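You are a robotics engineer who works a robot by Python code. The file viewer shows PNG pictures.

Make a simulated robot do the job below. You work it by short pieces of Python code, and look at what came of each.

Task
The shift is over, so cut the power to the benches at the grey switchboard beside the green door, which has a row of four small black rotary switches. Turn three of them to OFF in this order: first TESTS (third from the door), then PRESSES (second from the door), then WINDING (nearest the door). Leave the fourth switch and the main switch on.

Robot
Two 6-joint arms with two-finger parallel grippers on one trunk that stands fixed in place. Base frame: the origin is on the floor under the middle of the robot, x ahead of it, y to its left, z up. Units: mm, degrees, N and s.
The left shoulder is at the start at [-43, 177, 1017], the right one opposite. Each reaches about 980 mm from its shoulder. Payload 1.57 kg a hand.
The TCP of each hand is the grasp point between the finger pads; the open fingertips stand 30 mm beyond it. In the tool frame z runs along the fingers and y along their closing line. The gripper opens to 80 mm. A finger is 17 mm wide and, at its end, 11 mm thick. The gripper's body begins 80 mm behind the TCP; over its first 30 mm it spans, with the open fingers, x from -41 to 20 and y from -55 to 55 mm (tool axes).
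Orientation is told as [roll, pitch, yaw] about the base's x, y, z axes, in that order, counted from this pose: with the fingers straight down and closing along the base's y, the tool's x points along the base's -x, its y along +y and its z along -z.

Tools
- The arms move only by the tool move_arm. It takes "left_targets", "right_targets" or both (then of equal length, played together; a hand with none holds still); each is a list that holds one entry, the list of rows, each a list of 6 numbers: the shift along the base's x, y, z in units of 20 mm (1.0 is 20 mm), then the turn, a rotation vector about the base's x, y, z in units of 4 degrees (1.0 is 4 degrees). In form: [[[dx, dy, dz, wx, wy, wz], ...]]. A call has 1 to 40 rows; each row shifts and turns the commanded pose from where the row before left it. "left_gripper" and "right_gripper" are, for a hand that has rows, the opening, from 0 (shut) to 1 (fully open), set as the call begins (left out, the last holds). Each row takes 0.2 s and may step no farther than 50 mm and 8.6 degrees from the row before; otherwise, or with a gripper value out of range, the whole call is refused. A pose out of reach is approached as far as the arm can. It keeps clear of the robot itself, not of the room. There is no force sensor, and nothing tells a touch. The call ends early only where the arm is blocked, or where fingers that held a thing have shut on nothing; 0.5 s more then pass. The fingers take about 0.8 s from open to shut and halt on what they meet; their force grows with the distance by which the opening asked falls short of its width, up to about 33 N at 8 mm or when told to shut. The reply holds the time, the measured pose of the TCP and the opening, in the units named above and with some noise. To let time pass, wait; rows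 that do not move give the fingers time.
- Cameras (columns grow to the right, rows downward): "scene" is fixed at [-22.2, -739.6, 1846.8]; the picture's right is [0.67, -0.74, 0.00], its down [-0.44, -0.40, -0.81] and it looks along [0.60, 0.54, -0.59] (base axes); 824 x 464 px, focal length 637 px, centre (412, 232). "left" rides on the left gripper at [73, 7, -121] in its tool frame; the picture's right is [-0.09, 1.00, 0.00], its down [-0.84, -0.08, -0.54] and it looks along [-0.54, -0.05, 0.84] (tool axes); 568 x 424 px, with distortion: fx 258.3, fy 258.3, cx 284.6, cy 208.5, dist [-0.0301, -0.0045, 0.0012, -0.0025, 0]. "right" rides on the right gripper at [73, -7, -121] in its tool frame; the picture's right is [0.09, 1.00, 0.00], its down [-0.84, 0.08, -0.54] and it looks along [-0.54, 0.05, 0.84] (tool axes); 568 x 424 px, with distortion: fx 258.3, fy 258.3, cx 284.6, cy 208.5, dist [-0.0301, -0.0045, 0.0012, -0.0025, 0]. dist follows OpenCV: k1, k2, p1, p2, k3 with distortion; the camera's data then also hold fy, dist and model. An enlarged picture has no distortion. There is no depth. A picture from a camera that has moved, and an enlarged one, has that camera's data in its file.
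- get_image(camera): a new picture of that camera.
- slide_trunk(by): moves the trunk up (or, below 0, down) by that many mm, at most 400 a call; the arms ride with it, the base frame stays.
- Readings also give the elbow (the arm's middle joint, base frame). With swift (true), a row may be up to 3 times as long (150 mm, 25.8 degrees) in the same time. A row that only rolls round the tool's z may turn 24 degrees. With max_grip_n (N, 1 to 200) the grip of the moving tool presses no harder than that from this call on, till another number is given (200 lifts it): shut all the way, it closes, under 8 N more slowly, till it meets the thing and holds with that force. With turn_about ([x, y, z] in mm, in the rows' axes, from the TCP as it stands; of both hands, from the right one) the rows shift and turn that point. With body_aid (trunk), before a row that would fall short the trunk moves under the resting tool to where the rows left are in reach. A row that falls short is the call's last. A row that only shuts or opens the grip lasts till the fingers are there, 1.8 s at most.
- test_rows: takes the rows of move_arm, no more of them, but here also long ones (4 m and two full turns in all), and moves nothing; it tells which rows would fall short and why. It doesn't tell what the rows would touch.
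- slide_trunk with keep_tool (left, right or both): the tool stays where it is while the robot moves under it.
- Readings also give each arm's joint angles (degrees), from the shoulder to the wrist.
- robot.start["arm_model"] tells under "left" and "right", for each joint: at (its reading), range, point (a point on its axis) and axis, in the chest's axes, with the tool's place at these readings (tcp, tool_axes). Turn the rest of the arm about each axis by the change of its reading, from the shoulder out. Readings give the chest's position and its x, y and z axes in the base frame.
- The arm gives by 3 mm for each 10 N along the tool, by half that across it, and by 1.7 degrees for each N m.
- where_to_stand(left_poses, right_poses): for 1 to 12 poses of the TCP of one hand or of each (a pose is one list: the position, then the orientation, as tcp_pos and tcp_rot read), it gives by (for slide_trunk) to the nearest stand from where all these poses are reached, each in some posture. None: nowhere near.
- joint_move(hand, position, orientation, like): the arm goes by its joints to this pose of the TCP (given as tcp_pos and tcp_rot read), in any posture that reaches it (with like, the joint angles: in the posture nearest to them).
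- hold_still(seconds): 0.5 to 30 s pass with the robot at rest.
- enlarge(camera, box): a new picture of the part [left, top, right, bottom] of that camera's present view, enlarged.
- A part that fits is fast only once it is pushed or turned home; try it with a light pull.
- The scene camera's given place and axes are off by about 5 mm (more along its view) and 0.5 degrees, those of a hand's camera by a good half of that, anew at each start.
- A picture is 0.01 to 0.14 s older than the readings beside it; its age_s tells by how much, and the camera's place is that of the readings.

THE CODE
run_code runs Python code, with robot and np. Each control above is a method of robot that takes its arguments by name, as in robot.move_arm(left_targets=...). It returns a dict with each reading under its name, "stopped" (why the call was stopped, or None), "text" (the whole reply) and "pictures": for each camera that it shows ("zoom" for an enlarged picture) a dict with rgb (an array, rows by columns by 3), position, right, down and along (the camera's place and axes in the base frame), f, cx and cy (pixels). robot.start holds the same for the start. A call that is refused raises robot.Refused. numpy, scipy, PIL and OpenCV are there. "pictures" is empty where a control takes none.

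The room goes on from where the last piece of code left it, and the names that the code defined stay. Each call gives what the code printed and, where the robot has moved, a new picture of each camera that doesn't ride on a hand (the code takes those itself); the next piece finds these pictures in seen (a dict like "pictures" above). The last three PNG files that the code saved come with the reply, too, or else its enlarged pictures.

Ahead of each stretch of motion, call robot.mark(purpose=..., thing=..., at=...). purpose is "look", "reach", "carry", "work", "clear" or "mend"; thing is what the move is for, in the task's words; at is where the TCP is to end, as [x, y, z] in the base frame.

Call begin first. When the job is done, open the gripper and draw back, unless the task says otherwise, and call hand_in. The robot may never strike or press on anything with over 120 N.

Request:
begin()

```text
The code runs in /workdir/runs/start0.
t: 0.0
left_tcp_pos: [348.7, -16.3, 1352.1]
left_tcp_rot: [-0.1, -0.1, 0.0]
left_opening: 80.3
left_joint angles: [-30.7, 21.8, 0.0, 28.1, -3.5, 84.1, 30.9]
left_elbow: [102.3, 111.5, 1321.5]
right_tcp_pos: [234.2, -341.2, 1376.6]
right_tcp_rot: [0.1, 0.0, 0.0]
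right_opening: 79.7
right_joint angles: [38.7, -1.2, 0.0, 32.6, 4.3, 84.7, -38.9]
right_elbow: [-6.3, -171.1, 1356.3]
trunk travel left (down, up): [-297.0, 31.0]
chest position: [-72.6, 1.3, 1020.9]
chest axes: [[0.993, 0.0, -0.1185], [0.0, 1.0, 0.0], [0.1185, 0.0, 0.993]]
at 0 s; pictures: scene
```

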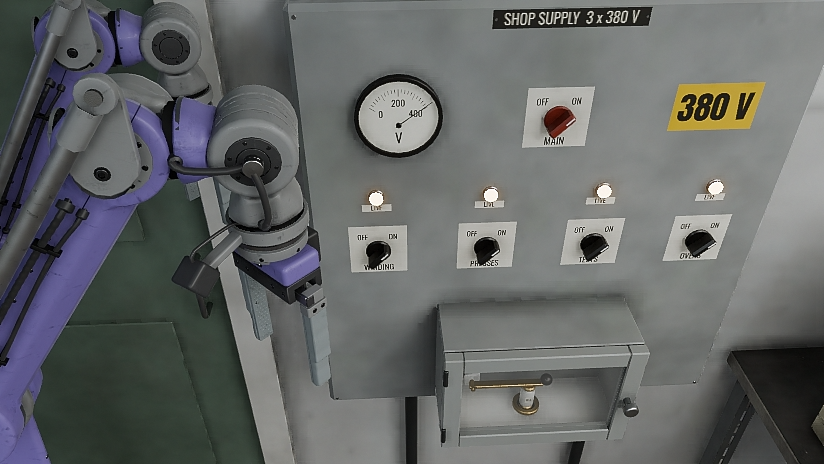

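```python
import json
from PIL import Image
print({k:v for k,v in robot.start.items() if k not in('pictures',)})
for k,v in robot.start['pictures'].items():
    print(k,{a:b for a,b in v.items() if a!='rgb'})
r=robot.enlarge(camera='scene',box=[335,175,535,285])
Image.fromarray(r['pictures']['zoom']['rgb']).save('a.png')
print({a:b for a,b in r['pictures']['zoom'].items() if a!='rgb'})
za=r['pictures']['zoom']
r=robot.enlarge(camera='scene',box=[545,170,745,280])
zb=r['pictures']['zoom']
Image.fromarray(r['pictures']['zoom']['rgb']).save('b.png')
L=robot.get_image(camera='left')['pictures']['left'];R=robot.get_image(camera='right')['pictures']['right']
Image.fromarray(np.hstack([L['rgb'],R['rgb']])).save('c.png')
print({a:b for a,b in R.items() if a!='rgb'})
```

```text
{'stopped': None, 'text': 't: 0.0\nleft_tcp_pos: [348.7, -16.3, 1352.1]\nleft_tcp_rot: [-0.1, -0.1, 0.0]\nleft_opening: 80.3\nleft_joint angles: [-30.7, 21.8, 0.0, 28.1, -3.5, 84.1, 30.9]\nleft_elbow: [102.3, 111.5, 1321.5]\nright_tcp_pos: [234.2, -341.2, 1376.6]\nright_tcp_rot: [0.1, 0.0, 0.0]\nright_opening: 79.7\nright_joint angles: [38.7, -1.2, 0.0, 32.6, 4.3, 84.7, -38.9]\nright_elbow: [-6.3, -171.1, 1356.3]\ntrunk travel left (down, up): [-297.0, 31.0]\nchest position: [-72.6, 1.3, 1020.9]\nchest axes: [[0.993, 0.0, -0.1185], [0.0, 1.0, 0.0], [0.1185, 0.0, 0.993]]', 't': 0.0, 'left_tcp_pos': [348.7, -16.3, 1352.1], 'left_tcp_rot': [-0.1, -0.1, 0.0], 'left_opening': 80.3, 'left_joint angles': [-30.7, 21.8, 0.0, 28.1, -3.5, 84.1, 30.9], 'left_elbow': [102.3, 111.5, 1321.5], 'right_tcp_pos': [234.2, -341.2, 1376.6], 'right_tcp_rot': [0.1, 0.0, 0.0], 'right_opening': 79.7, 'right_joint angles': [38.7, -1.2, 0.0, 32.6, 4.3, 84.7, -38.9], 'right_elbow': [-6.3, -171.1, 1356.3], 'trunk travel left (down, up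)': [-297.0, 31.0], 'chest position': [-72.6, 1.3, 1020.9], 'chest axes': [[0.993, 0.0, -0.1185], [0.0, 1.0, 0.0], [0.1185, 0.0, 0.993]], 'arm_model': {'left': {'at': [-30.7, 21.81, 0.0, 28.08, -3.49, 84.12, 30.88], 'range': [[-129.0, 129.0], [-52.0, 84.0], [0.0, 0.0], [28.0, 167.0], [-164.0, 164.0], [-115.0, 115.0], [-172.0, 172.0]], 'point': [[30.0, 176.6, -161.9], [30.0, 176.6, 0.0], [62.9, 157.0, 95.6], [139.6, 111.5, 318.6], [267.8, 35.3, 598.2], [353.8, -15.7, 598.2], [361.6, -15.8, 533.6]], 'axis': [[0.0, 0.0, 1.0], [0.0, 0.0, 0.0], [0.0, 0.0, 0.0], [0.0, 0.0, 0.0], [-0.8598, 0.5106, 0.0], [0.5097, 0.8582, 0.0609], [-0.1189, 0.0002, 0.9929]], 'slides': [False, False, False, False, False, False, False], 'tcp': [380.0, -15.8, 379.7], 'tool_axes': [[-0.9929, 0.0, -0.1189], [0.0, 1.0, -0.0002], [0.1189, -0.0002, -0.9929]]}, 'right': {'at': [38.66, -1.17, 0.0, 32.61, 4.27, 84.68, -38.86], 'range': [[-129.0, 129.0], [-52.0, 84.0], [0.0, 0.0], [28.0, 167.0], [-164.0, 164.0], [-115.0, 115.0], [-172.0, 172.0]], 'point': [[30.0, -176.6, -161.9], [30.0, -176.6, 0.0], [28.4, -175.2, 102.9], [24.5, -172.2, 343.1], [157.8, -278.8, 610.0], [235.9, -341.3, 610.0], [243.7, -341.3, 545.4]], 'axis': [[0.0, 0.0, -1.0], [0.0, 0.0, 0.0], [0.0, 0.0, 0.0], [0.0, 0.0, 0.0], [0.7809, -0.6246, 0.0], [0.6229, 0.7787, 0.0745], [0.1188, 0.0, -0.9929]], 'slides': [False, False, False, False, False, False, False], 'tcp': [262.1, -341.3, 391.5], 'tool_axes': [[-0.9929, -0.0002, -0.1188], [-0.0002, 1.0, 0.0], [0.1188, 0.0, -0.9929]]}}}
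scene {'position': array([ -22.2, -739.6, 1846.8]), 'right': array([ 0.6741, -0.7386,  0.    ]), 'down': array([-0.4374, -0.3992, -0.8058]), 'along': array([ 0.5952,  0.5432, -0.5922]), 'f': 637.4, 'cx': 412.0, 'cy': 232.0, 'age_s': 0.049}
right {'position': array([ 161.4, -349.3, 1498.3]), 'right': array([-9.170e-02,  9.958e-01,  5.000e-04]), 'down': array([0.837 , 0.0767, 0.5417]), 'along': array([ 0.5394,  0.0501, -0.8406]), 'f': 258.3, 'cx': 284.6, 'cy': 208.5, 'fy': 258.3, 'dist': array([-0.0301, -0.0045,  0.0012, -0.0025,  0.    ]), 'model': 'radial', 'age_s': 0.038}
left {'position': array([ 276.1,   -7.6, 1473.1]), 'right': array([ 9.310e-02,  9.956e-01, -9.000e-04]), 'down': array([ 0.8358, -0.0777,  0.5435]), 'along': array([ 0.5411, -0.0514, -0.8394]), 'f': 258.3, 'cx': 284.6, 'cy': 208.5, 'fy': 258.3, 'dist': array([-0.0301, -0.0045,  0.0012, -0.0025,  0.    ]), 'model': 'radial', 'age_s': 0.043}
{'position': array([ -22.2, -739.6, 1846.8]), 'right': array([ 0.6741, -0.7386,  0.    ]), 'down': array([-0.4374, -0.3992, -0.8058]), 'along': array([ 0.5952,  0.5432, -0.5922]), 'f': 2626.1, 'cx': 317.2, 'cy': 240.2, 'age_s': 0.049}
{'position': array([ 161.4, -349.3, 1498.3]), 'right': array([-9.170e-02,  9.958e-01,  5.000e-04]), 'down': array([0.837 , 0.0767, 0.5417]), 'along': array([ 0.5394,  0.0501, -0.8406]), 'f': 258.3, 'cx': 284.6, 'cy': 208.5, 'fy': 258.3, 'dist': array([-0.0301, -0.0045,  0.0012, -0.0025,  0.    ]), 'model': 'radial', 'age_s': 0.038}
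at 0 s; pictures: a.png, b.png, c.png
```

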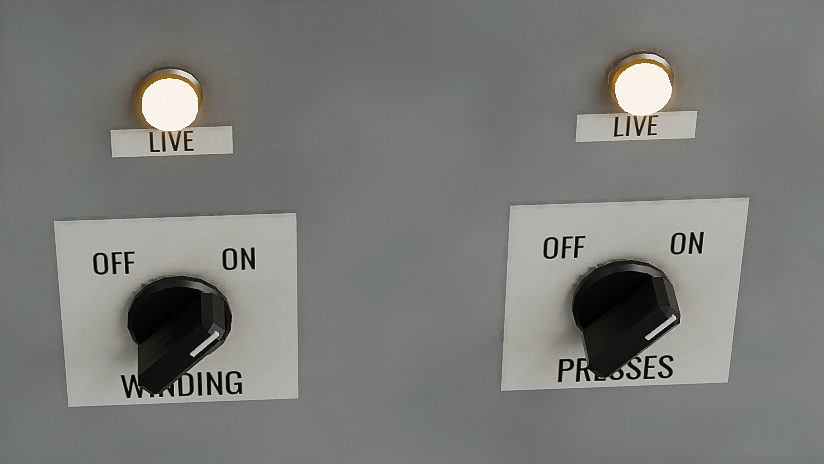

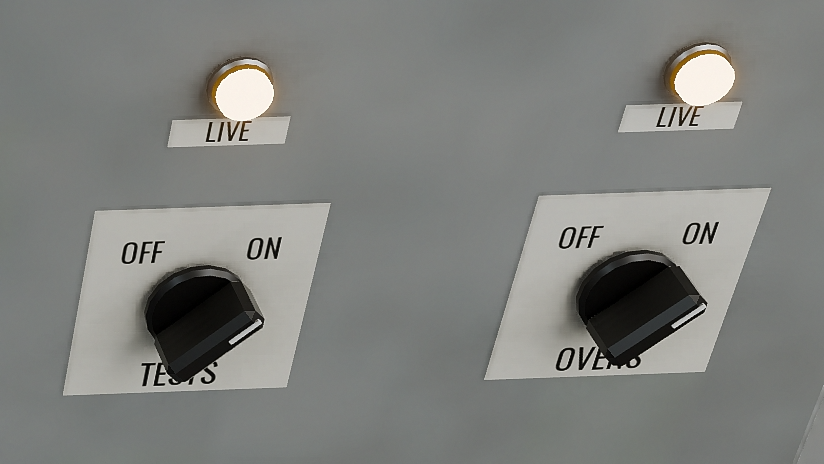

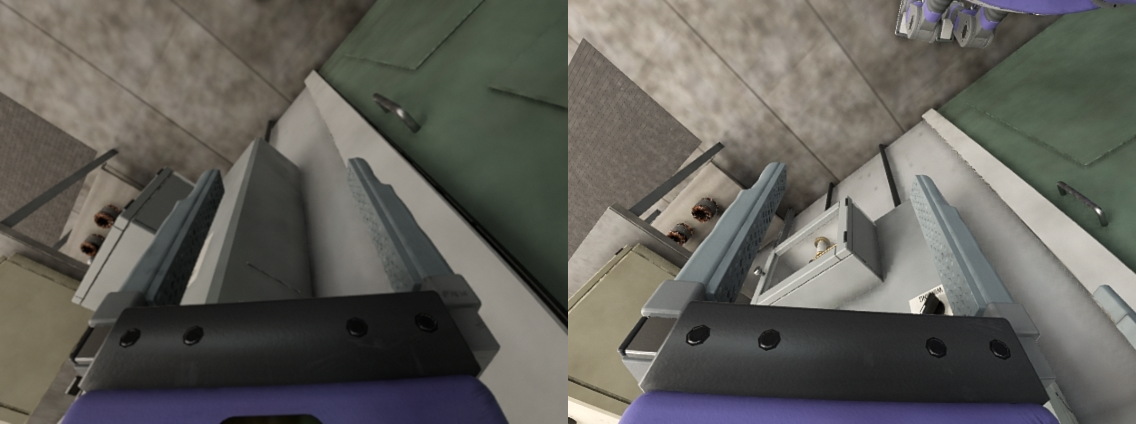

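```python
def zoom(cam,box,name=None):
    p=robot.enlarge(camera=cam,box=box)['pictures']['zoom']
    if name: Image.fromarray(p['rgb']).save(name)
    return p
def info(p): return {a:b for a,b in p.items() if a!='rgb'}
r1=zoom('right',[320,265,400,325],'a.png')
r2=zoom('right',[170,175,370,325],'b.png')
s1=zoom('scene',[320,270,670,464],'c.png')
for p in (r1,r2,s1): print(info(p),p['rgb'].shape)
```

```text
{'position': array([ 161.4, -349.3, 1498.3]), 'right': array([-9.170e-02,  9.958e-01,  5.000e-04]), 'down': array([0.837 , 0.0767, 0.5417]), 'along': array([ 0.5394,  0.0501, -0.8406]), 'f': 1769.9, 'cx': -240.1, 'cy': -388.3, 'age_s': 0.038} (421, 568, 3)
{'position': array([ 161.4, -349.3, 1498.3]), 'right': array([-9.170e-02,  9.958e-01,  5.000e-04]), 'down': array([0.837 , 0.0767, 0.5417]), 'along': array([ 0.5394,  0.0501, -0.8406]), 'f': 718.6, 'cx': 324.1, 'cy': 93.8, 'age_s': 0.038} (421, 568, 3)
{'position': array([ -22.2, -739.6, 1846.8]), 'right': array([ 0.6741, -0.7386,  0.    ]), 'down': array([-0.4374, -0.3992, -0.8058]), 'along': array([ 0.5952,  0.5432, -0.5922]), 'f': 1500.7, 'cx': 216.6, 'cy': -82.2, 'age_s': 0.049} (464, 824, 3)
at 0 s; pictures: a.png, b.png, c.png
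```

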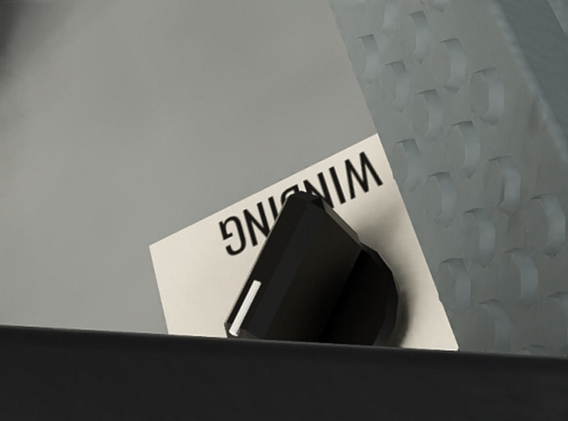

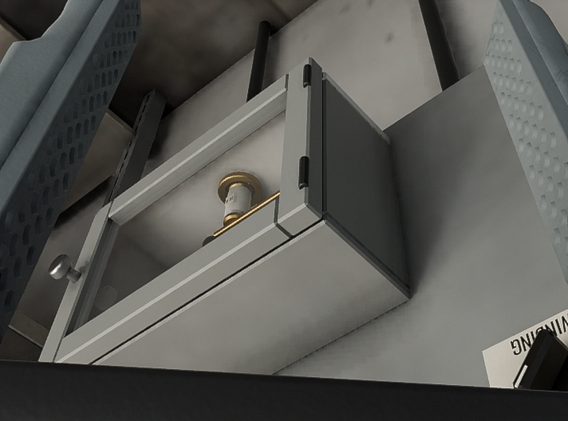

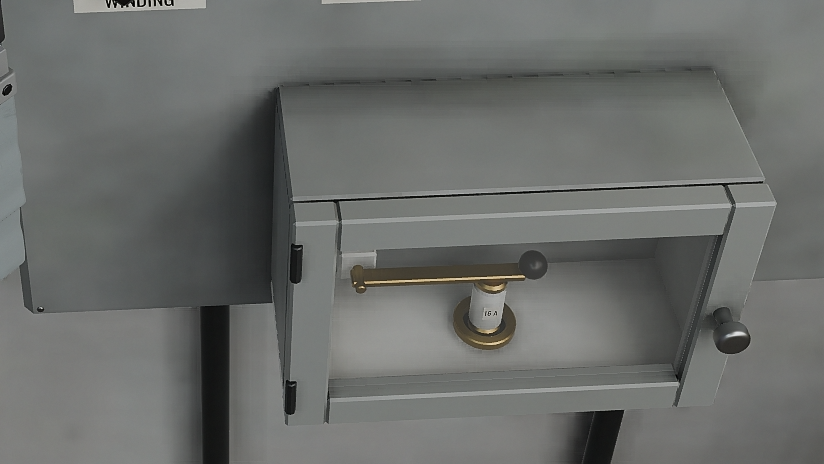

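```python
def ray(p,u,v):
    d=p['along']+p['right']*(u-p['cx'])/p['f']+p['down']*(v-p['cy'])/p['f']
    return np.array(p['position']),d/np.linalg.norm(d)
def tri(*obs):
    A=np.zeros((3,3));b=np.zeros(3);rs=[ray(*o) for o in obs]
    for o,d in rs:
        M=np.eye(3)-np.outer(d,d);A+=M;b+=M@o
    X=np.linalg.solve(A,b)
    return X,[round(float(np.linalg.norm(np.cross(X-o,d))),1) for o,d in rs]
def proj(p,X):
    v=np.array(X)-p['position'];z=v@p['along']
    return np.array([p['cx']+p['f']*(v@p['right'])/z,p['cy']+p['f']*(v@p['down'])/z])
np.set_printoptions(precision=2,suppress=True)
print('plate BR',tri((za,298,398.5),(r1,149,246)))
print('plate BL',tri((za,68,406.5),(r1,378,133)))
print('mark inner',tri((za,192,355),(r1,257,282)))
print('mark outer',tri((za,218,334),(r1,234,333)))
print('box back TL',tri((s1,279,87),(r2,410,297)))
print('box front TL',tri((s1,293,202),(r2,324,219)))
print('box knob',tri((s1,732,338),(r2,59,266)))
print('hinge up',tri((s1,296,263),(r2,304,171)))
print('hinge low',tri((s1,290,397),(r2,307,75)))
# horizontal direction
def hz(p,u,v,z):
    o,d=ray(p,u,v);return o+d*(z-o[2])/d[2]
for pts in ([(za,54,221),(za,297,212.5),(za,510,205.5),(za,749,197.5),(zb,95,211),(zb,331,203),(zb,538,195.5),(zb,771,188)],[(za,68,406.5),(za,298,398.5),(za,501,390.5),(za,728,382.5),(zb,63,395.5),(zb,287,387),(zb,484,380),(zb,705,372)]):
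    P=np.array([hz(*q,1250) for q in pts]);print(P)
    c=np.polyfit(P[:,0],P[:,1],1);print(np.degrees(np.arctan(c[0])),np.linalg.norm(np.diff(P,axis=0),axis=1))
```

```text
plate BR (array([ 549.16, -208.27, 1194.79]), [2.2, 2.2])
plate BL (array([ 450.49, -187.54, 1239.91]), [2.3, 2.3])
mark inner (array([ 498.62, -202.77, 1243.03]), [2.5, 2.5])
mark outer (array([ 507.59, -207.6 , 1250.2 ]), [2.4, 2.4])
box back TL (array([ 587.98, -242.41, 1117.66]), [2.1, 2.1])
box front TL (array([ 515.57, -316.47, 1113.34]), [0.5, 0.5])
box knob (array([ 701.41, -557.07, 1004.17]), [1.6, 1.6])
hinge up (array([ 500.64, -332.84, 1079.13]), [0.6, 0.6])
hinge low (array([ 501.11, -333.37,  938.18]), [0.7, 0.7])
[[ 518.14 -108.36 1250.  ]
 [ 585.77 -174.1  1250.  ]
 [ 645.32 -232.39 1250.  ]
 [ 712.75 -298.26 1250.  ]
 [ 772.83 -356.93 1250.  ]
 [ 840.55 -422.99 1250.  ]
 [ 900.74 -481.25 1250.  ]
 [ 968.42 -547.64 1250.  ]]
-44.29087647916164 [94.32 83.34 94.26 83.97 94.6  83.78 94.8 ]
[[ 444.99 -194.03 1250.  ]
 [ 503.01 -251.06 1250.  ]
 [ 554.99 -301.43 1250.  ]
 [ 613.16 -358.51 1250.  ]
 [ 665.1  -409.07 1250.  ]
 [ 723.67 -466.07 1250.  ]
 [ 775.32 -516.72 1250.  ]
 [ 833.77 -573.91 1250.  ]]
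-44.3184766182435 [81.35 72.38 81.5  72.48 81.73 72.34 81.78]
at 0 s; pictures: none, as the robot has not moved
```

```python
a=np.radians(44.3)
n=np.array([np.sin(a),np.cos(a),0]) # into board
t=np.array([np.cos(a),-np.sin(a),0]) # to the right seen from front
up=np.array([0,0,1.])
def B(X): X=np.array(X);return np.array([X@t,X@n,X[2]])
def W(b): return b[0]*t+b[1]*n+b[2]*up
def onp(p,u,v,D):
    o,d=ray(p,u,v);return B(o+d*(D-o@n)/(d@n))
top=[(za,54,221),(za,297,212.5),(za,510,205.5),(za,749,197.5),(zb,95,211),(zb,331,203),(zb,538,195.5),(zb,771,188)]
bot=[(za,68,406.5),(za,298,398.5),(za,501,390.5),(za,728,382.5),(zb,63,395.5),(zb,287,387),(zb,484,380),(zb,705,372)]
for i in range(4):
    P=np.array([onp(*q,235) for q in top[2*i:2*i+2]+bot[2*i:2*i+2]]);print(P,P.mean(0),W(P.mean(0)))
for D in (200,203,206):
  print(D,[ (onp(p,*u1,D),onp(p,*u2,D)) for p,u1,u2 in [(za,(192,355),(218,334)),(za,(647,339),(675,317)),(zb,(230,343),(261,320)),(zb,(672,326),(705,305))]])
print(B(robot.start['right_tcp_pos']),B(robot.start['left_tcp_pos']),B([-43,-177,1017]),B([-43,177,1017]))
k1=zoom('scene',[340,222,440,278],'a.png');k2=zoom('scene',[440,218,540,274],'b.png');k3=zoom('scene',[545,213,645,269],'c.png')
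```

```text
[[ 449.73  235.   1285.5 ]
 [ 538.43  235.   1285.63]
 [ 449.88  235.   1197.48]
 [ 538.41  235.   1197.21]] [ 494.11  235.   1241.45] [ 517.76 -176.91 1241.45]
[[ 616.81  235.   1285.54]
 [ 705.47  235.   1285.51]
 [ 617.15  235.   1197.45]
 [ 705.9   235.   1197.24]] [ 661.33  235.   1241.43] [ 637.44 -293.7  1241.43]
[[ 784.45  235.   1285.49]
 [ 873.42  235.   1285.5 ]
 [ 784.75  235.   1197.32]
 [ 873.64  235.   1197.42]] [ 829.06  235.   1241.43] [ 757.48 -410.84 1241.43]
[[ 952.02  235.   1285.73]
 [1041.31  235.   1285.56]
 [ 952.45  235.   1197.27]
 [1041.54  235.   1197.17]] [ 996.83  235.   1241.43] [ 877.55 -528.02 1241.43]
200 [(array([ 498.29,  200.  , 1248.72]), array([ 507.93,  200.  , 1257.99])), (array([ 664.71,  200.  , 1248.49]), array([ 674.24,  200.  , 1258.27])), (array([ 831.29,  200.  , 1248.65]), array([ 841.01,  200.  , 1258.92])), (array([ 998.1 ,  200.  , 1249.11]), array([1007.96,  200.  , 1258.49]))]
203 [(array([ 498.28,  203.  , 1246.31]), array([ 507.96,  203.  , 1255.62])), (array([ 665.37,  203.  , 1246.08]), array([ 674.94,  203.  , 1255.9 ])), (array([ 832.62,  203.  , 1246.24]), array([ 842.38,  203.  , 1256.56])), (array([1000.11,  203.  , 1246.71]), array([1010.  ,  203.  , 1256.12]))]
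206 [(array([ 498.27,  206.  , 1243.9 ]), array([ 507.99,  206.  , 1253.25])), (array([ 666.03,  206.  , 1243.67]), array([ 675.64,  206.  , 1253.53])), (array([ 833.95,  206.  , 1243.83]), array([ 843.75,  206.  , 1254.19])), (array([1002.11,  206.  , 1244.3 ]), array([1012.04,  206.  , 1253.75]))]
[ 405.91  -80.63 1376.6 ] [ 260.95  231.87 1352.1 ] [  92.84 -156.71 1017.  ] [-154.39   96.65 1017.  ]
at 0 s; pictures: a.png, b.png, c.png
```

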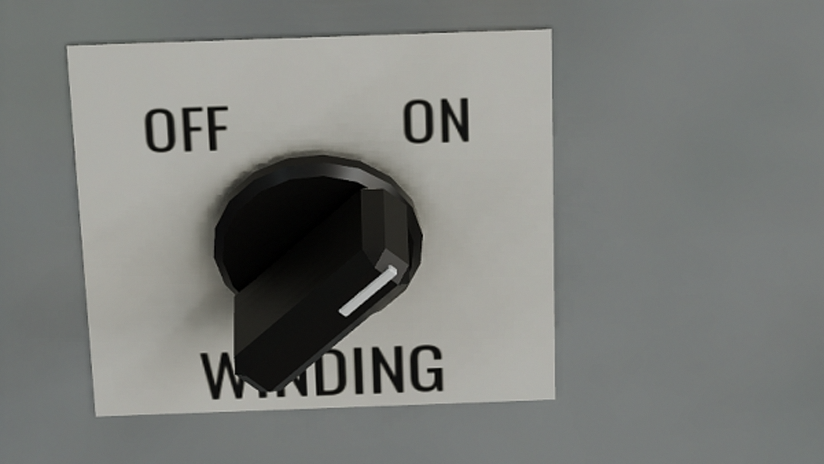

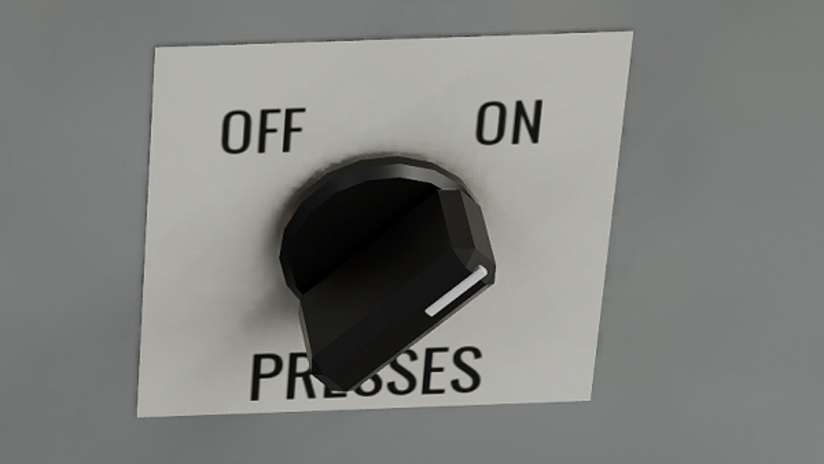

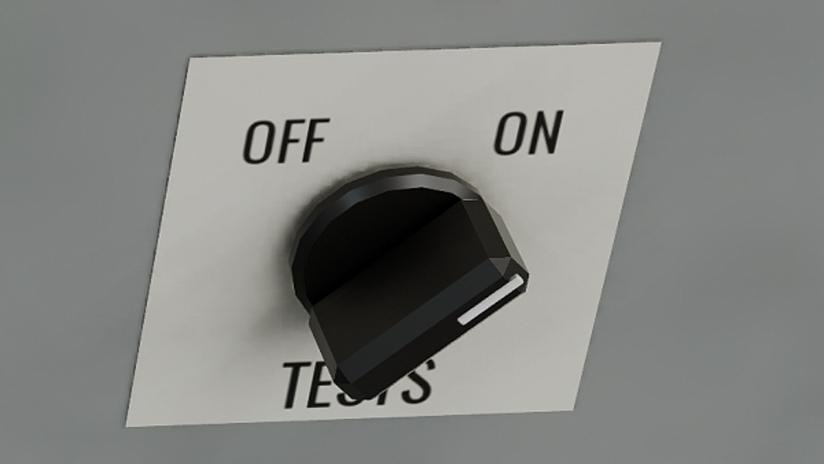

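```python
from scipy.spatial.transform import Rotation as Rot
R0=np.diag([-1.,1,-1])
def Rrpy(rpy): return Rot.from_euler('xyz',rpy,degrees=True).as_matrix()@R0
def rpy(Rm): return Rot.from_matrix(Rm@R0.T).as_euler('xyz',degrees=True)
def Rk(ang): # pointer angle clockwise from up, as seen from the front
    x=-(np.sin(np.radians(ang))*t+np.cos(np.radians(ang))*up)
    return np.column_stack([x,np.cross(n,x),n])
def rows_from(poses):
    out=[]
    for (p0,Ra),(p1,Rb) in zip(poses[:-1],poses[1:]):
        out.append([float(v) for v in np.r_[(p1-p0)/20,Rot.from_matrix(Rb@Ra.T).as_rotvec(degrees=True)/4]])
    return out
def ease(N):
    s=np.linspace(0,1,N+1);return s*s*(3-2*s)
def line(p0,Ra,p1,Rb,N):
    rv=Rot.from_matrix(Rb@Ra.T).as_rotvec()
    return [(p0+(p1-p0)*s,Rot.from_rotvec(rv*s).as_matrix()@Ra) for s in ease(N)]
p0=np.array(robot.start['right_tcp_pos']);Ra=Rrpy(robot.start['right_tcp_rot'])
T={'TESTS':829.06,'PRESSES':661.33,'WINDING':494.11}
poses=[(p0,Ra)]
for k in T:
    poses+=[(W([T[k],125,1241.4]),Rk(45)),(W([T[k],195,1241.4]),Rk(45)),(W([T[k],195,1241.4]),Rk(-45)),(W([T[k],125,1241.4]),Rk(-45))]
print(robot.test_rows(right_targets=[rows_from(poses)])['text'])
print(robot.where_to_stand(right_poses=[[float(v) for v in np.r_[p,rpy(Rm)]] for p,Rm in poses[1:]])['text'])
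print(rpy(Rk(45)),rpy(Rk(-45)))
g=zoom('scene',[140,170,400,400],'a.png')
for D in (203,):
    print([onp(k1,*q,D) for q in [(235,374),(268,391),(281,386),(405,283),(409,266),(390,250)]])
    print([onp(k3,*q,D) for q in [(335,382),(357,401),(372,397),(527,290),(529,275),(511,257)]])
print('OFF',onp(k1,186,129,235),'ON',onp(k1,436,121,235),'disc',onp(k1,214,243,232),onp(k1,423,236,232),onp(k1,318,155,235),onp(k1,318,176,229))
```

```text
right hand would fall short: row 1, 2, 3, 4, 5 (row 1: the arm is stretched; short by 45.0 mm and 8.0 degrees; another posture of the arm reaches the last pose; with body_aid the robot looks for a place from which the rows are in reach)
by: None
[ 90.  -45.  -44.3] [-90.  -45.  135.7]
[array([ 478.11,  203.  , 1232.96]), array([ 484.  ,  203.  , 1228.63]), array([ 486.43,  203.  , 1229.71]), array([ 509.73,  203.  , 1252.83]), array([ 510.54,  203.  , 1256.73]), array([ 507.19,  203.  , 1260.56])]
[array([ 811.27,  203.  , 1233.04]), array([ 816.23,  203.  , 1228.26]), array([ 818.94,  203.  , 1229.09]), array([ 843.9 ,  203.  , 1253.28]), array([ 843.62,  203.  , 1256.78]), array([ 839.45,  203.  , 1261.14])]
OFF [ 470.48  235.   1265.55] ON [ 516.66  235.   1265.4 ] disc [ 474.59  232.   1240.98] [ 513.69  232.   1240.88] [ 494.62  235.   1258.47] [ 494.52  229.   1258.14]
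at 0 s; pictures: scene, a.png
```

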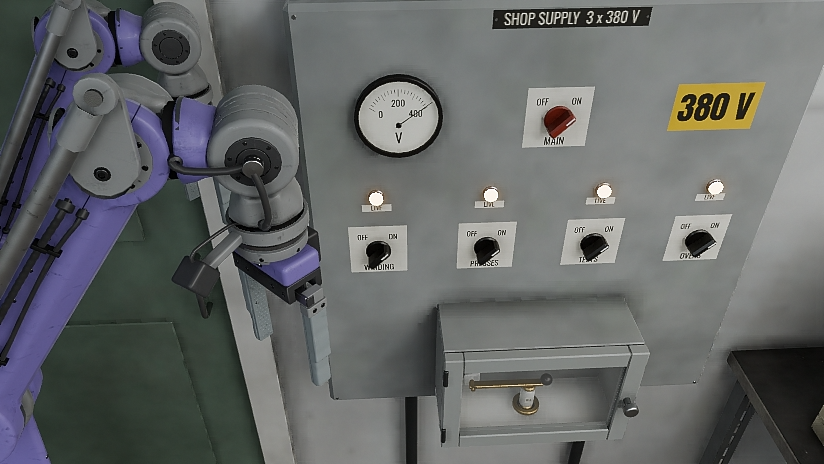

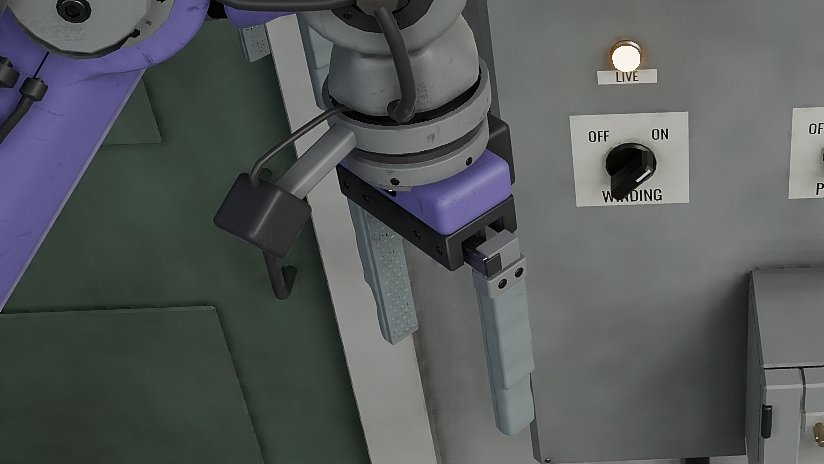

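```python
def P6(p,Rm): return [float(v) for v in np.r_[p,rpy(Rm)]]
def lean(Rm,deg,dirdeg): # wrist is displaced toward dirdeg (board plane, 0=right, 90=up)
    d=np.cos(np.radians(dirdeg))*t+np.sin(np.radians(dirdeg))*up
    ax=np.cross(n,-d)
    return Rot.from_rotvec(ax*deg,degrees=True).as_matrix()@Rm
G=W([T['TESTS'],195,1241.4])
print(robot.test_rows(right_targets=[rows_from([(p0,Ra),(G,Rk(45))])])['text'])
for dg in (0,5,8,10,12,14,16,18,20):
    Rm=lean(Rk(45),dg,197)
    p=W([T['TESTS'],215,1241.4])-20*Rm[:,2]
    w=robot.where_to_stand(right_poses=[P6(p,Rm)])
    print(dg,w['text'],'|',robot.test_rows(right_targets=[rows_from([(p0,Ra),(p,Rm)])])['text'])
print('left',robot.where_to_stand(left_poses=[P6(G,Rk(45))])['text'])
```

```text
right hand would fall short: row 1 (row 1: the arm is stretched; short by 61.0 mm and 10.0 degrees; no clear posture reaches the last pose from here; it does with the tool turned by [15.0, -15.0, -21.0] degrees about the base axes; with body_aid the robot looks for a place from which the rows are in reach)
0 by: None | right hand would fall short: row 1 (row 1: the arm is stretched; short by 61.0 mm and 10.0 degrees; no clear posture reaches the last pose from here; it does with the tool turned by [15.0, -15.0, -21.0] degrees about the base axes; with body_aid the robot looks for a place from which the rows are in reach)
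5 by: None | right hand would fall short: row 1 (row 1: the arm is stretched; short by 19.0 mm and 3.0 degrees; no clear posture reaches the last pose from here; it does with the tool turned by [14.0, -16.0, -21.0] degrees about the base axes; with body_aid the robot looks for a place from which the rows are in reach)
8 by: None | every row is in reach
10 by: None | every row is in reach
12 by: None | every row is in reach
14 by: None | every row is in reach
16 by: 0.0 | every row is in reach
18 by: 0.0 | every row is in reach
20 by: 0.0 | every row is in reach
left by: None
at 0 s; pictures: scene
```

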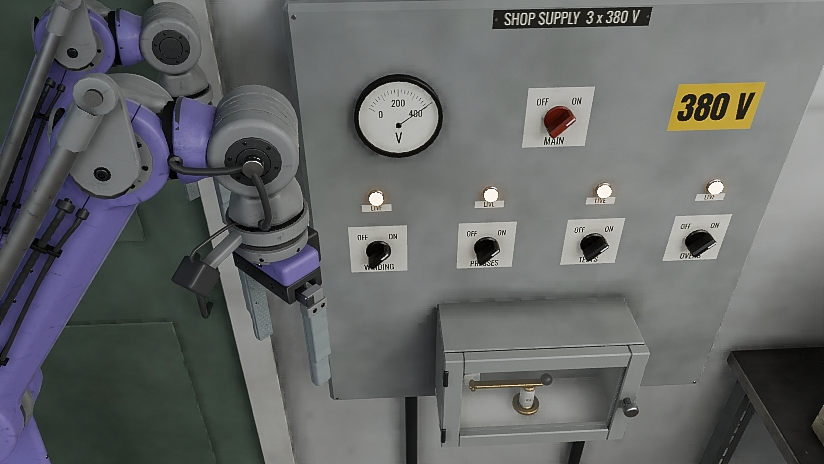

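```python
Rt=lean(Rk(45),12,197)
C=W([T['TESTS'],213,1241.4])   # middle of the gripped part of the blade
Gt=C-21*Rt[:,2]
pre=Gt-55*Rt[:,2]
rows=rows_from(line(p0,Ra,pre,Rt,18))
print(np.abs(np.linalg.norm(np.array(rows)[:,:3],axis=1)).max()*20,np.linalg.norm(np.array(rows)[:,3:],axis=1).max()*4)
Roff=Rot.from_rotvec(-90*Rt[:,2],degrees=True).as_matrix()@Rt
tx=robot.test_rows(right_targets=[rows+rows_from([(pre,Rt),(Gt,Rt),(Gt,Roff)])])['text'];print(tx)
if tx.startswith('every'):
    robot.mark(purpose='reach',thing='TESTS switch',at=[float(v) for v in Gt])
    r=robot.move_arm(right_targets=[rows],right_gripper=0.5);print(r['text'])
    cmd=(pre,Rt)
    print(pre,rpy(Rt))
    H=robot.get_image(camera='right')['pictures']['right'];Image.fromarray(H['rgb']).save('a.png');print(info(H))
```

```text
40.15640408936775 7.795240857126656
every row is in reach
t: 4.0
left_tcp_pos: [348.8, -16.4, 1352.1]
left_tcp_rot: [-0.1, -0.1, 0.0]
left_opening: 80.3
left_joint angles: [-30.7, 21.8, 0.0, 28.1, -3.5, 84.1, 30.9]
left_elbow: [102.3, 111.5, 1321.5]
right_tcp_pos: [680.9, -469.9, 1237.3]
right_tcp_rot: [94.5, -44.3, -58.9]
right_opening: 40.1
right_joint angles: [39.1, 46.0, 0.0, 84.0, 99.2, 74.2, -50.9]
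right_elbow: [175.7, -331.4, 1229.5]
right joints allow a turn about the tool's z of: [220.0, -120.0]
trunk travel left (down, up): [-297.0, 31.0]
chest position: [-72.5, 1.2, 1021.0]
chest axes: [[0.9929, 0.0, -0.1185], [0.0, 1.0, 0.0001], [0.1185, -0.0001, 0.9929]]
[ 679.38 -469.24 1236.78] [ 94.89 -44.54 -59.23]
{'position': array([ 556.7, -499.9, 1175. ]), 'right': array([-0.46,  0.61,  0.65]), 'down': array([-0.17, -0.78,  0.61]), 'along': array([0.87, 0.17, 0.46]), 'f': 258.3, 'cx': 284.6, 'cy': 208.5, 'fy': 258.3, 'dist': array([-0.03, -0.  ,  0.  , -0.  ,  0.  ]), 'model': 'radial', 'age_s': 0.04}
at 4 s; pictures: scene, a.png
```

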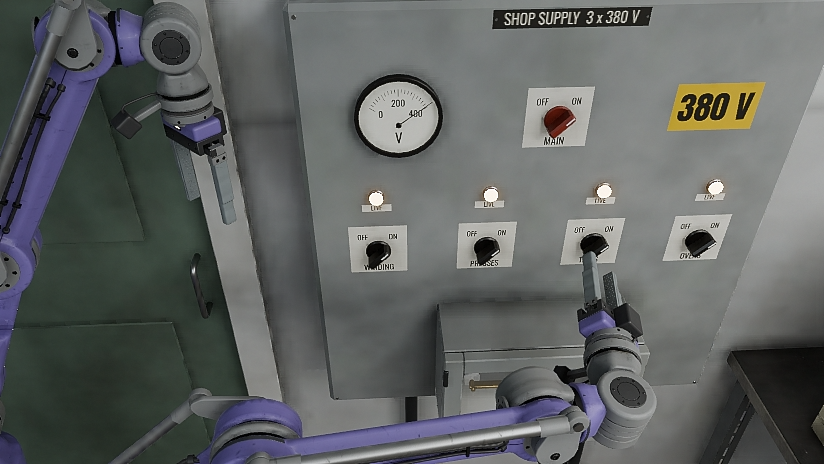

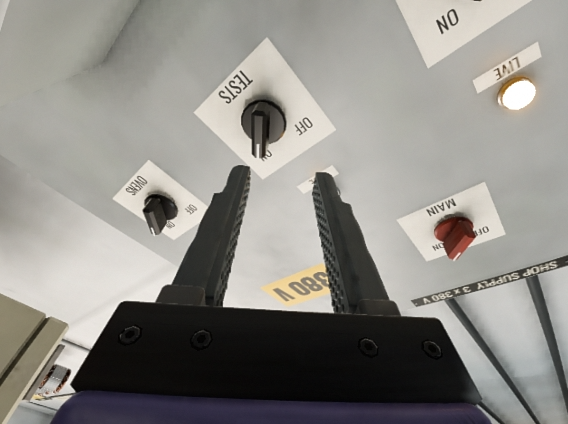

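```python
h1=zoom('right',[165,30,365,185],'a.png')
h2=zoom('right',[215,90,315,165],'b.png')
h3=zoom('right',[100,150,220,245],'c.png')
for p in (h1,h2,h3): print(info(p),p['rgb'].shape)
for dt,dz in [(-1,1),(1,1),(-1,-1),(1,-1)]:
    print(dt,dz,proj(h1,W([829.06+44.3*dt,235,1241.4+44.1*dz])),proj(h3,W([996.83+44.3*dt,235,1241.4+44.1*dz])))
```

```text
{'position': array([ 556.7, -499.9, 1175. ]), 'right': array([-0.46,  0.61,  0.65]), 'down': array([-0.17, -0.78,  0.61]), 'along': array([0.87, 0.17, 0.46]), 'f': 682.2, 'cx': 335.8, 'cy': 483.3, 'age_s': 0.04} (421, 568, 3)
{'position': array([ 556.7, -499.9, 1175. ]), 'right': array([-0.46,  0.61,  0.65]), 'down': array([-0.17, -0.78,  0.61]), 'along': array([0.87, 0.17, 0.46]), 'f': 1429.5, 'cx': 392.3, 'cy': 662.2, 'age_s': 0.04} (421, 568, 3)
{'position': array([ 556.7, -499.9, 1175. ]), 'right': array([-0.46,  0.61,  0.65]), 'down': array([-0.17, -0.78,  0.61]), 'along': array([0.87, 0.17, 0.46]), 'f': 1127.7, 'cx': 833.7, 'cy': 260.4, 'age_s': 0.04} (421, 568, 3)
-1 1 [542.63 313.46] [609.32 320.05]
1 1 [334.33 438.67] [421.26 433.1 ]
-1 -1 [371.53  69.08] [329.81  98.76]
1 -1 [159.49 266.11] [157.46 258.91]
at 4 s; pictures: a.png, b.png, c.png
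```

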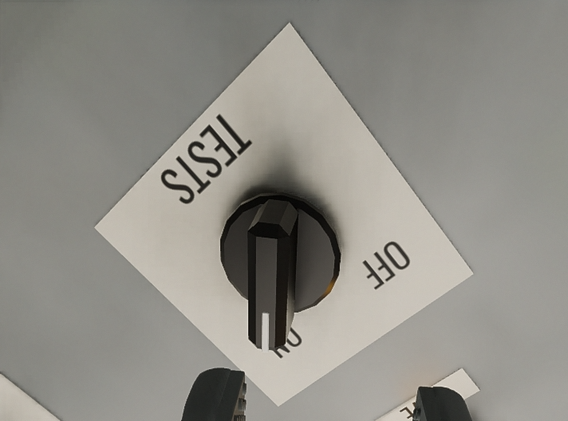

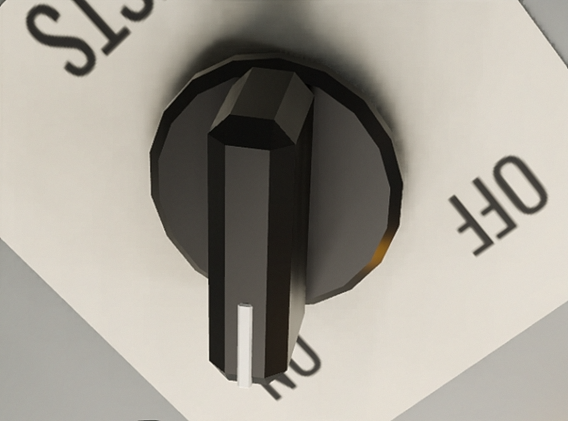

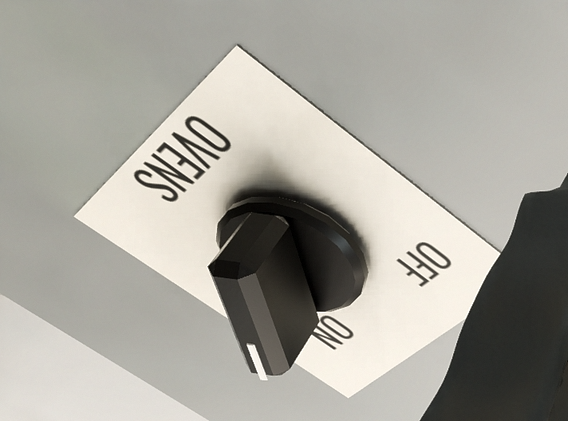

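```python
pairs={'T_TL':((zb,95,211),(h1,473.5,273)),'T_TR':((zb,331,203),(h1,278.5,406)),'T_BL':((zb,63,395.5),(h1,290,22)),'T_BR':((zb,287,387),(h1,94,227.5)),
'O_TR':((zb,771,188),(h3,348,398)),'O_BL':((zb,484,380),(h3,237,44)),'O_BR':((zb,705,372),(h3,74,216)),
'T_mi':((k3,460,322),(h2,245,306)),'T_mo':((k3,520,279),(h2,245,386)),'O_mi':((zb,672,326),(h3,251,345))}
for k,v in pairs.items():
    X,e=tri(*v);print(k,B(X),e)
print(B(H['position']))
```

```text
T_TL [ 796.19  257.21 1269.23] [3.5, 3.5]
T_TR [ 887.71  254.52 1269.23] [4.5, 4.5]
T_BL [ 797.24  260.84 1175.72] [2.9, 2.9]
T_BR [ 888.88  256.56 1176.66] [4.6, 4.6]
O_TR [1058.3   249.83 1269.28] [6.2, 6.2]
O_BL [ 968.4   252.94 1177.48] [5.3, 5.3]
O_BR [1057.96  249.95 1178.29] [6.0, 6.0]
T_mi [ 846.47  223.97 1227.59] [4.2, 4.2]
T_mo [ 856.13  223.67 1237.55] [4.2, 4.2]
O_mi [1016.59  218.44 1228.37] [6.0, 6.0]
[ 747.56   31.03 1175.  ]
at 4 s; pictures: none, as the robot has not moved
```

```python
h4=zoom('right',[385,170,525,275],'a.png')
h5=zoom('right',[390,0,560,127],'b.png')
s2=zoom('scene',[490,75,640,160],'c.png')
```

```text
at 4 s; pictures: a.png, b.png, c.png
```

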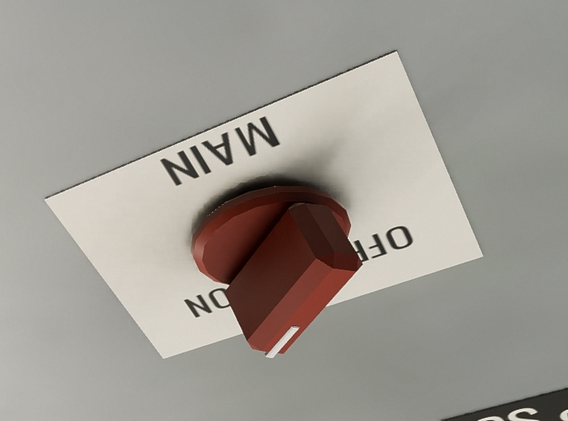

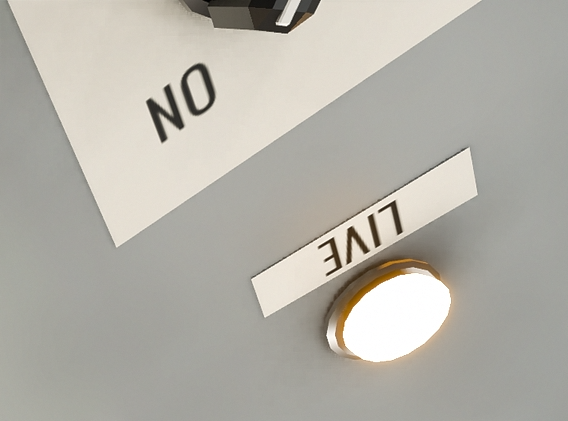

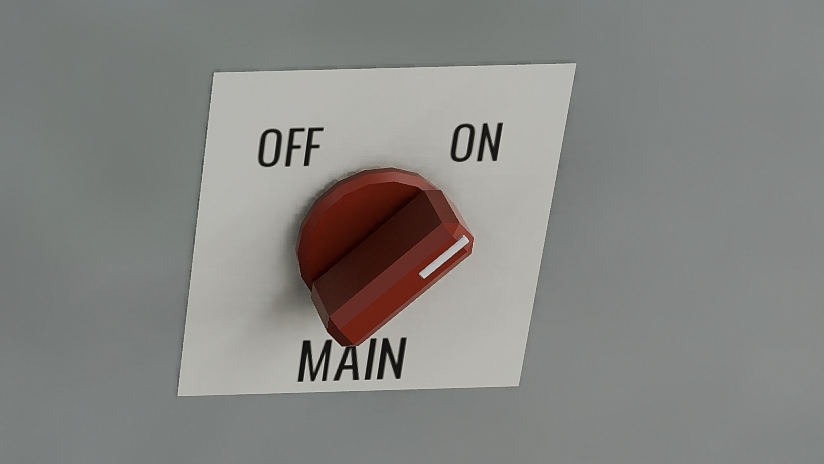

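```python
h6=zoom('right',[205,145,365,265],'a.png')
s3=zoom('scene',[530,235,670,314],'b.png')
s4=zoom('scene',[130,145,290,235],'c.png')
def tool(r,side='right'): return np.array(r[side+'_tcp_pos']),Rrpy(r[side+'_tcp_rot'])
pm,Rm=tool(r)
for y in (-20,20):
    for x in (-8.5,8.5):
        print(x,y,proj(h6,pm+Rm@[x,y,30]),proj(s3,pm+Rm@[x,y,30]),proj(s3,pm+Rm@[x,y*31/20,30]))
pl,Rl=tool(r,'left')
for y in (-40,40):
    for x in (-8.5,8.5):
        print(x,y,proj(s4,pl+Rl@[x,y,30]),proj(s4,pl+Rl@[x,y*51/40,30]),proj(g,p0+Ra@[x,y,30]),proj(g,p0+Ra@[x,y*51/40,30]))
```

```text
-8.5 -20 [178.2  133.31] [483.54 238.61] [508.55 263.79]
8.5 -20 [181.04  48.84] [426.1  268.01] [451.12 292.83]
-8.5 20 [387.05 150.18] [390.76 145.2 ] [364.72 118.98]
8.5 20 [401.55  67.74] [333.29 175.95] [307.24 150.12]
-8.5 -40 [552.79 390.46] [576.39 406.  ] [527.64 410.88] [542.31 422.35]
8.5 -40 [500.75 417.09] [524.28 432.99] [501.86 430.39] [516.52 442.22]
-8.5 40 [390.04 283.28] [368.82 269.3 ] [428.56 333.42] [415.89 323.52]
8.5 40 [338.67 307.53] [317.55 293.25] [402.94 350.53] [390.31 340.34]
at 4 s; pictures: a.png, b.png, c.png
```

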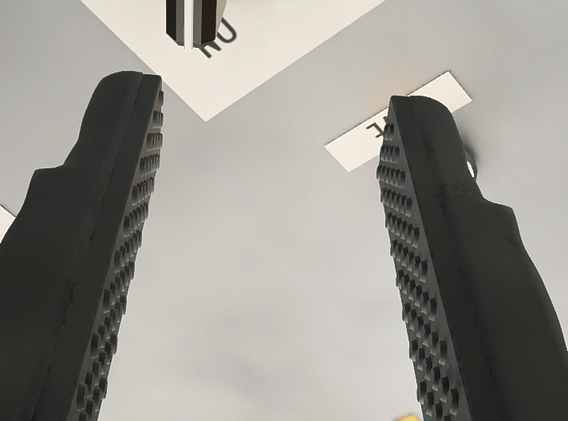

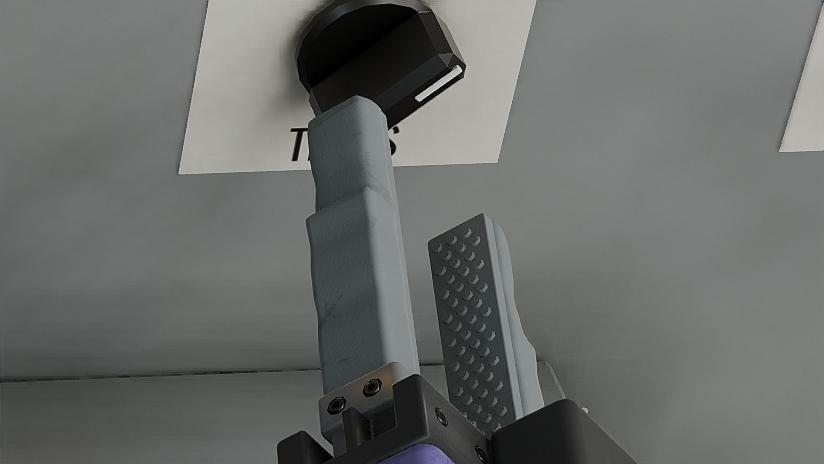

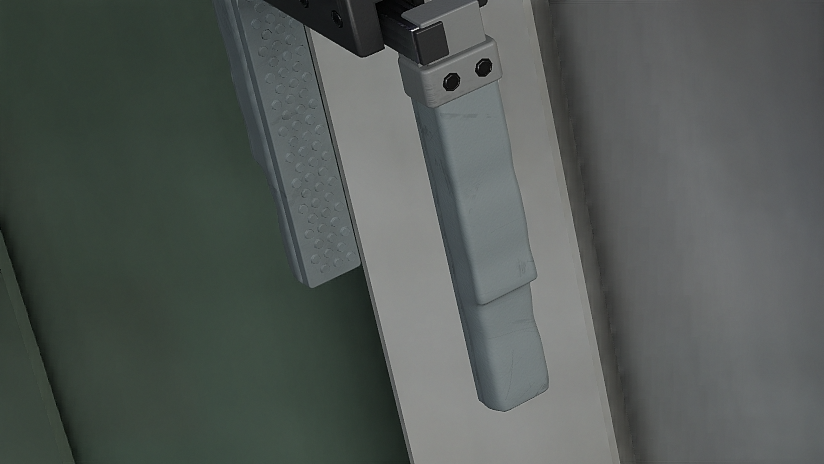

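```python
from scipy.optimize import least_squares
tools={0:(p0,Ra),1:(pm,Rm),'L':(pl,Rl)}
obs=[] # (pic,u,v,toolidx or None, point spec)
cs=[(-1,1),(1,1)]
for i in range(4):
    for j in range(2):
        obs.append((*top[2*i+j],None,('pl',i,2*j-1,1)));obs.append((*bot[2*i+j],None,('pl',i,2*j-1,-1)))
obs+=[(h1,473.5,273,1,('pl',2,-1,1)),(h1,278.5,406,1,('pl',2,1,1)),(h1,290,22,1,('pl',2,-1,-1)),(h1,94,227.5,1,('pl',2,1,-1)),
(h3,348,398,1,('pl',3,1,1)),(h3,237,44,1,('pl',3,-1,-1)),(h3,74,216,1,('pl',3,1,-1)),(h5,116.5,247,1,('pl',1,1,1)),(r1,149,246,0,('pl',0,1,-1)),
(s2,214,72,None,('mn',-1,1)),(s2,576,63,None,('mn',1,1)),(s2,177.5,396,None,('mn',-1,-1)),(s2,519,386,None,('mn',1,-1)),
(h4,483,256,1,('mn',-1,1)),(h4,164,358,1,('mn',1,1)),(h4,397,51,1,('mn',-1,-1)),(h4,44,198,1,('mn',1,-1)),
(k3,460,322,None,('mi',2)),(h2,245,306,1,('mi',2)),(k1,342,314,None,('mi',0)),(r1,257,282,0,('mi',0)),(k2,428,314,None,('mi',1)),(h3,251,345,1,('mi',3)),
(h6,161,75,1,('f',1,1,-20)),(h6,391,95,1,('f',1,1,20)),(s3,484,213,None,('f',1,-1,-20)),(s3,428,241,None,('f',1,1,-20)),
(s4,361,264,None,('f','L',-1,40)),(s4,311,289,None,('f','L',1,40)),(g,418,328,None,('f',0,-1,40)),(g,393,344,None,('f',0,1,40)),
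(s1,293,202,None,('x',0)),(r2,324,219,0,('x',0)),(s1,296,263,None,('x',1)),(r2,304,171,0,('x',1)),(s1,290,397,None,('x',2)),(r2,307,75,0,('x',2)),(s1,732,338,None,('x',3)),(r2,59,266,0,('x',3)),(s1,279,87,None,('x',4)),(r2,410,297,0,('x',4))]
X0=np.array([[515,-316,1113],[500,-332,1079],[501,-333,938],[701,-557,1004],[588,-242,1117.]])
def fit(obs,verbose=True):
    keys=list(tools)
    def unpack(x):
        d=dict(sp=x[0:3],sr=x[3:6],hp=x[6:9],hr=x[9:12],yaw=x[12],c=x[13:16],sp_=x[16],w=x[17],mn=x[18:21],mi=x[21:23],f=x[23:26],X=x[26:41].reshape(5,3),tn=x[41:].reshape(-1,6));return d
    def tl(d,k):
        e=d['tn'][keys.index(k)];return tools[k][0]+e[:3],Rot.from_rotvec(e[3:],degrees=True).as_matrix()@tools[k][1]
    def pt(d,s):
        a=np.radians(d['yaw']);nn=np.array([np.sin(a),np.cos(a),0]);tt=np.array([np.cos(a),-np.sin(a),0]);c=W(d['c'])
        if s[0]=='pl': return c+tt*((s[1]-2)*d['sp_']+s[2]*d['w'])+up*s[3]*d['w']
        if s[0]=='mn': return c+tt*(d['mn'][0]+s[1]*d['mn'][2])+up*(d['mn'][1]+s[2]*d['mn'][2])
        if s[0]=='mi': return c+tt*((s[1]-2)*d['sp_']+d['mi'][0])+up*d['mi'][0]-nn*d['mi'][1]
        if s[0]=='x': return d['X'][s[1]]
        p,Rr=tl(d,s[1]);return p+Rr@[s[2]*(8.5+d['f'][0]),s[3]+np.sign(s[3])*(0.7+d['f'][1]),30+d['f'][2]]
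    def res(x):
        d=unpack(x);out=[]
        for p,u,v,k,s in obs:
            A=np.column_stack([p['right'],p['down'],p['along']]);o=np.array(p['position'])
            if k is None:
                o=o+A@d['sp'];A=A@Rot.from_rotvec(d['sr'],degrees=True).as_matrix();sg=1.2
            else:
                q,Rq=tl(d,k);dR=Rq@tools[k][1].T
                o=q+dR@(o-tools[k][0])+Rq@d['hp'];A=dR@A@Rot.from_rotvec(d['hr'],degrees=True).as_matrix();sg=1.5
            if s[0] in 'fx': sg=2.5
            c=A.T@(pt(d,s)-o);out+=[(p['cx']+p['f']*c[0]/c[2]-u)/sg,(p['cy']+p['f']*c[1]/c[2]-v)/sg]
        return np.r_[out,d['sp']/[5,5,9],d['sr']/.5,d['hp']/3,d['hr']/.3,d['f']/[.5,.5,1],(d['tn']/[.5,.5,.5,.15,.15,.15]).ravel()]
    x0=np.r_[np.zeros(12),44.3,840,250,1228,170,45,-80,220,50,4,32,0,0,0,X0.ravel(),np.zeros(6*len(keys))]
    s=least_squares(res,x0);d=unpack(s.x);sd=unpack(np.sqrt(np.diag(np.linalg.inv(s.jac.T@s.jac))))
    if verbose:
        print('cost',2*s.cost,len(s.fun)-len(x0))
        for k in d:
            if k!='X':print(k,np.round(d[k],2),'+-',np.round(sd[k],2) if k!='tn' else '')
        for o,e in zip(obs,s.fun[:2*len(obs)].reshape(-1,2)):
            if np.abs(e).max()>1.8: print(o[3:],e)
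    return d,pt
d,pt=fit(obs)
print(B(d['X'][4]))
```

```text
cost 14.708697679545178 88
sp [1.12 0.79 9.78] +- [1.91 2.02 1.46]
sr [-0.34  0.15  0.39] +- [0.12 0.11 0.08]
hp [3.61 1.98 1.36] +- [0.51 0.51 0.8 ]
hr [0.19 0.15 0.01] +- [0.13 0.13 0.13]
yaw 44.97 +- 0.13
c [ 837.78  249.03 1219.52] +- [0.64 0.81 0.6 ]
sp_ 170.07 +- 0.29
w 45.05 +- 0.1
mn [-84.9  220.15  45.03] +- [0.3  0.44 0.12]
mi [ 4.37 31.77] +- [0.12 0.23]
f [-0.26  0.22 -0.57] +- [0.26 0.27 0.65]
tn [[-0.02  0.1   0.13  0.02 -0.08 -0.01]
 [ 0.02 -0.08 -0.05 -0.06  0.05  0.06]
 [-0.02 -0.02 -0.05 -0.   -0.    0.  ]] +- 
[ 594.94  253.05 1096.23]
at 4 s; pictures: none, as the robot has not moved
```

```python
PC={k:pt(d,('pl',i,0,0)) for i,k in enumerate(['WINDING','PRESSES','TESTS'])}
a=np.radians(45.0)
n_old,t_old=n.copy(),t.copy()
n=np.array([np.sin(a),np.cos(a),0]);t=np.array([np.cos(a),-np.sin(a),0])
print({k:(v,B(v)) for k,v in PC.items()})
cal=d
def fixcam(p,Rtool=None):
    q=dict(p);A=np.column_stack([p['right'],p['down'],p['along']])
    if Rtool is None: q['position']=p['position']+A@cal['sp'];A=A@Rot.from_rotvec(cal['sr'],degrees=True).as_matrix()
    else: q['position']=p['position']+Rtool@cal['hp'];A=A@Rot.from_rotvec(cal['hr'],degrees=True).as_matrix()
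    q['right'],q['down'],q['along']=A.T;return q
c=B(PC['TESTS']);H2=fixcam(h2,Rm);K3=fixcam(k3)
def loc(b): e=b-c;return np.array([(e[0]+e[2])/2**.5,(e[2]-e[0])/2**.5,-e[1]])
print('top',[loc(onp(H2,*q,c[1]-31.3)) for q in [(225,146),(270,151),(226,366),(265,369)]])
print('shoulder',[loc(onp(H2,*q,c[1]-28.3)) for q in [(208,136),(297,144),(209,360),(287,367)]])
print('blade foot',loc(B(tri((H2,314,90),(K3,311,305))[0])),tri((H2,314,90),(K3,311,305))[1])
for dg in (8,9,10,11,12,13,14):
    Rl_=lean(Rk(45),dg,195);p=PC['TESTS']-20*n-22*Rl_[:,2]
    print(dg,robot.test_rows(right_targets=[rows_from([cmd,(p,Rl_)])])['text'][:100])
```

```text
{'WINDING': (array([ 532.88, -166.5 , 1219.52]), array([ 494.54,  259.07, 1219.52])), 'PRESSES': (array([ 653.2 , -286.69, 1219.52]), array([ 664.6 ,  259.16, 1219.52])), 'TESTS': (array([ 773.52, -406.89, 1219.52]), array([ 834.67,  259.25, 1219.52]))}
top [array([-16.77,  -2.94,  31.3 ]), array([-16.83,   3.16,  31.3 ]), array([16.95, -2.76, 31.3 ]), array([16.63,  3.14, 31.3 ])]
shoulder [array([-16.58,  -5.85,  28.3 ]), array([-16.96,   6.35,  28.3 ]), array([18.11, -5.94, 28.3 ]), array([17.65,  6.03, 28.3 ])]
blade foot [-17.16   5.87   9.49] [0.1, 0.1]
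8 every row is in reach
9 every row is in reach
10 every row is in reach
11 every row is in reach
12 every row is in reach
13 every row is in reach
14 every row is in reach
at 4 s; pictures: scene
```

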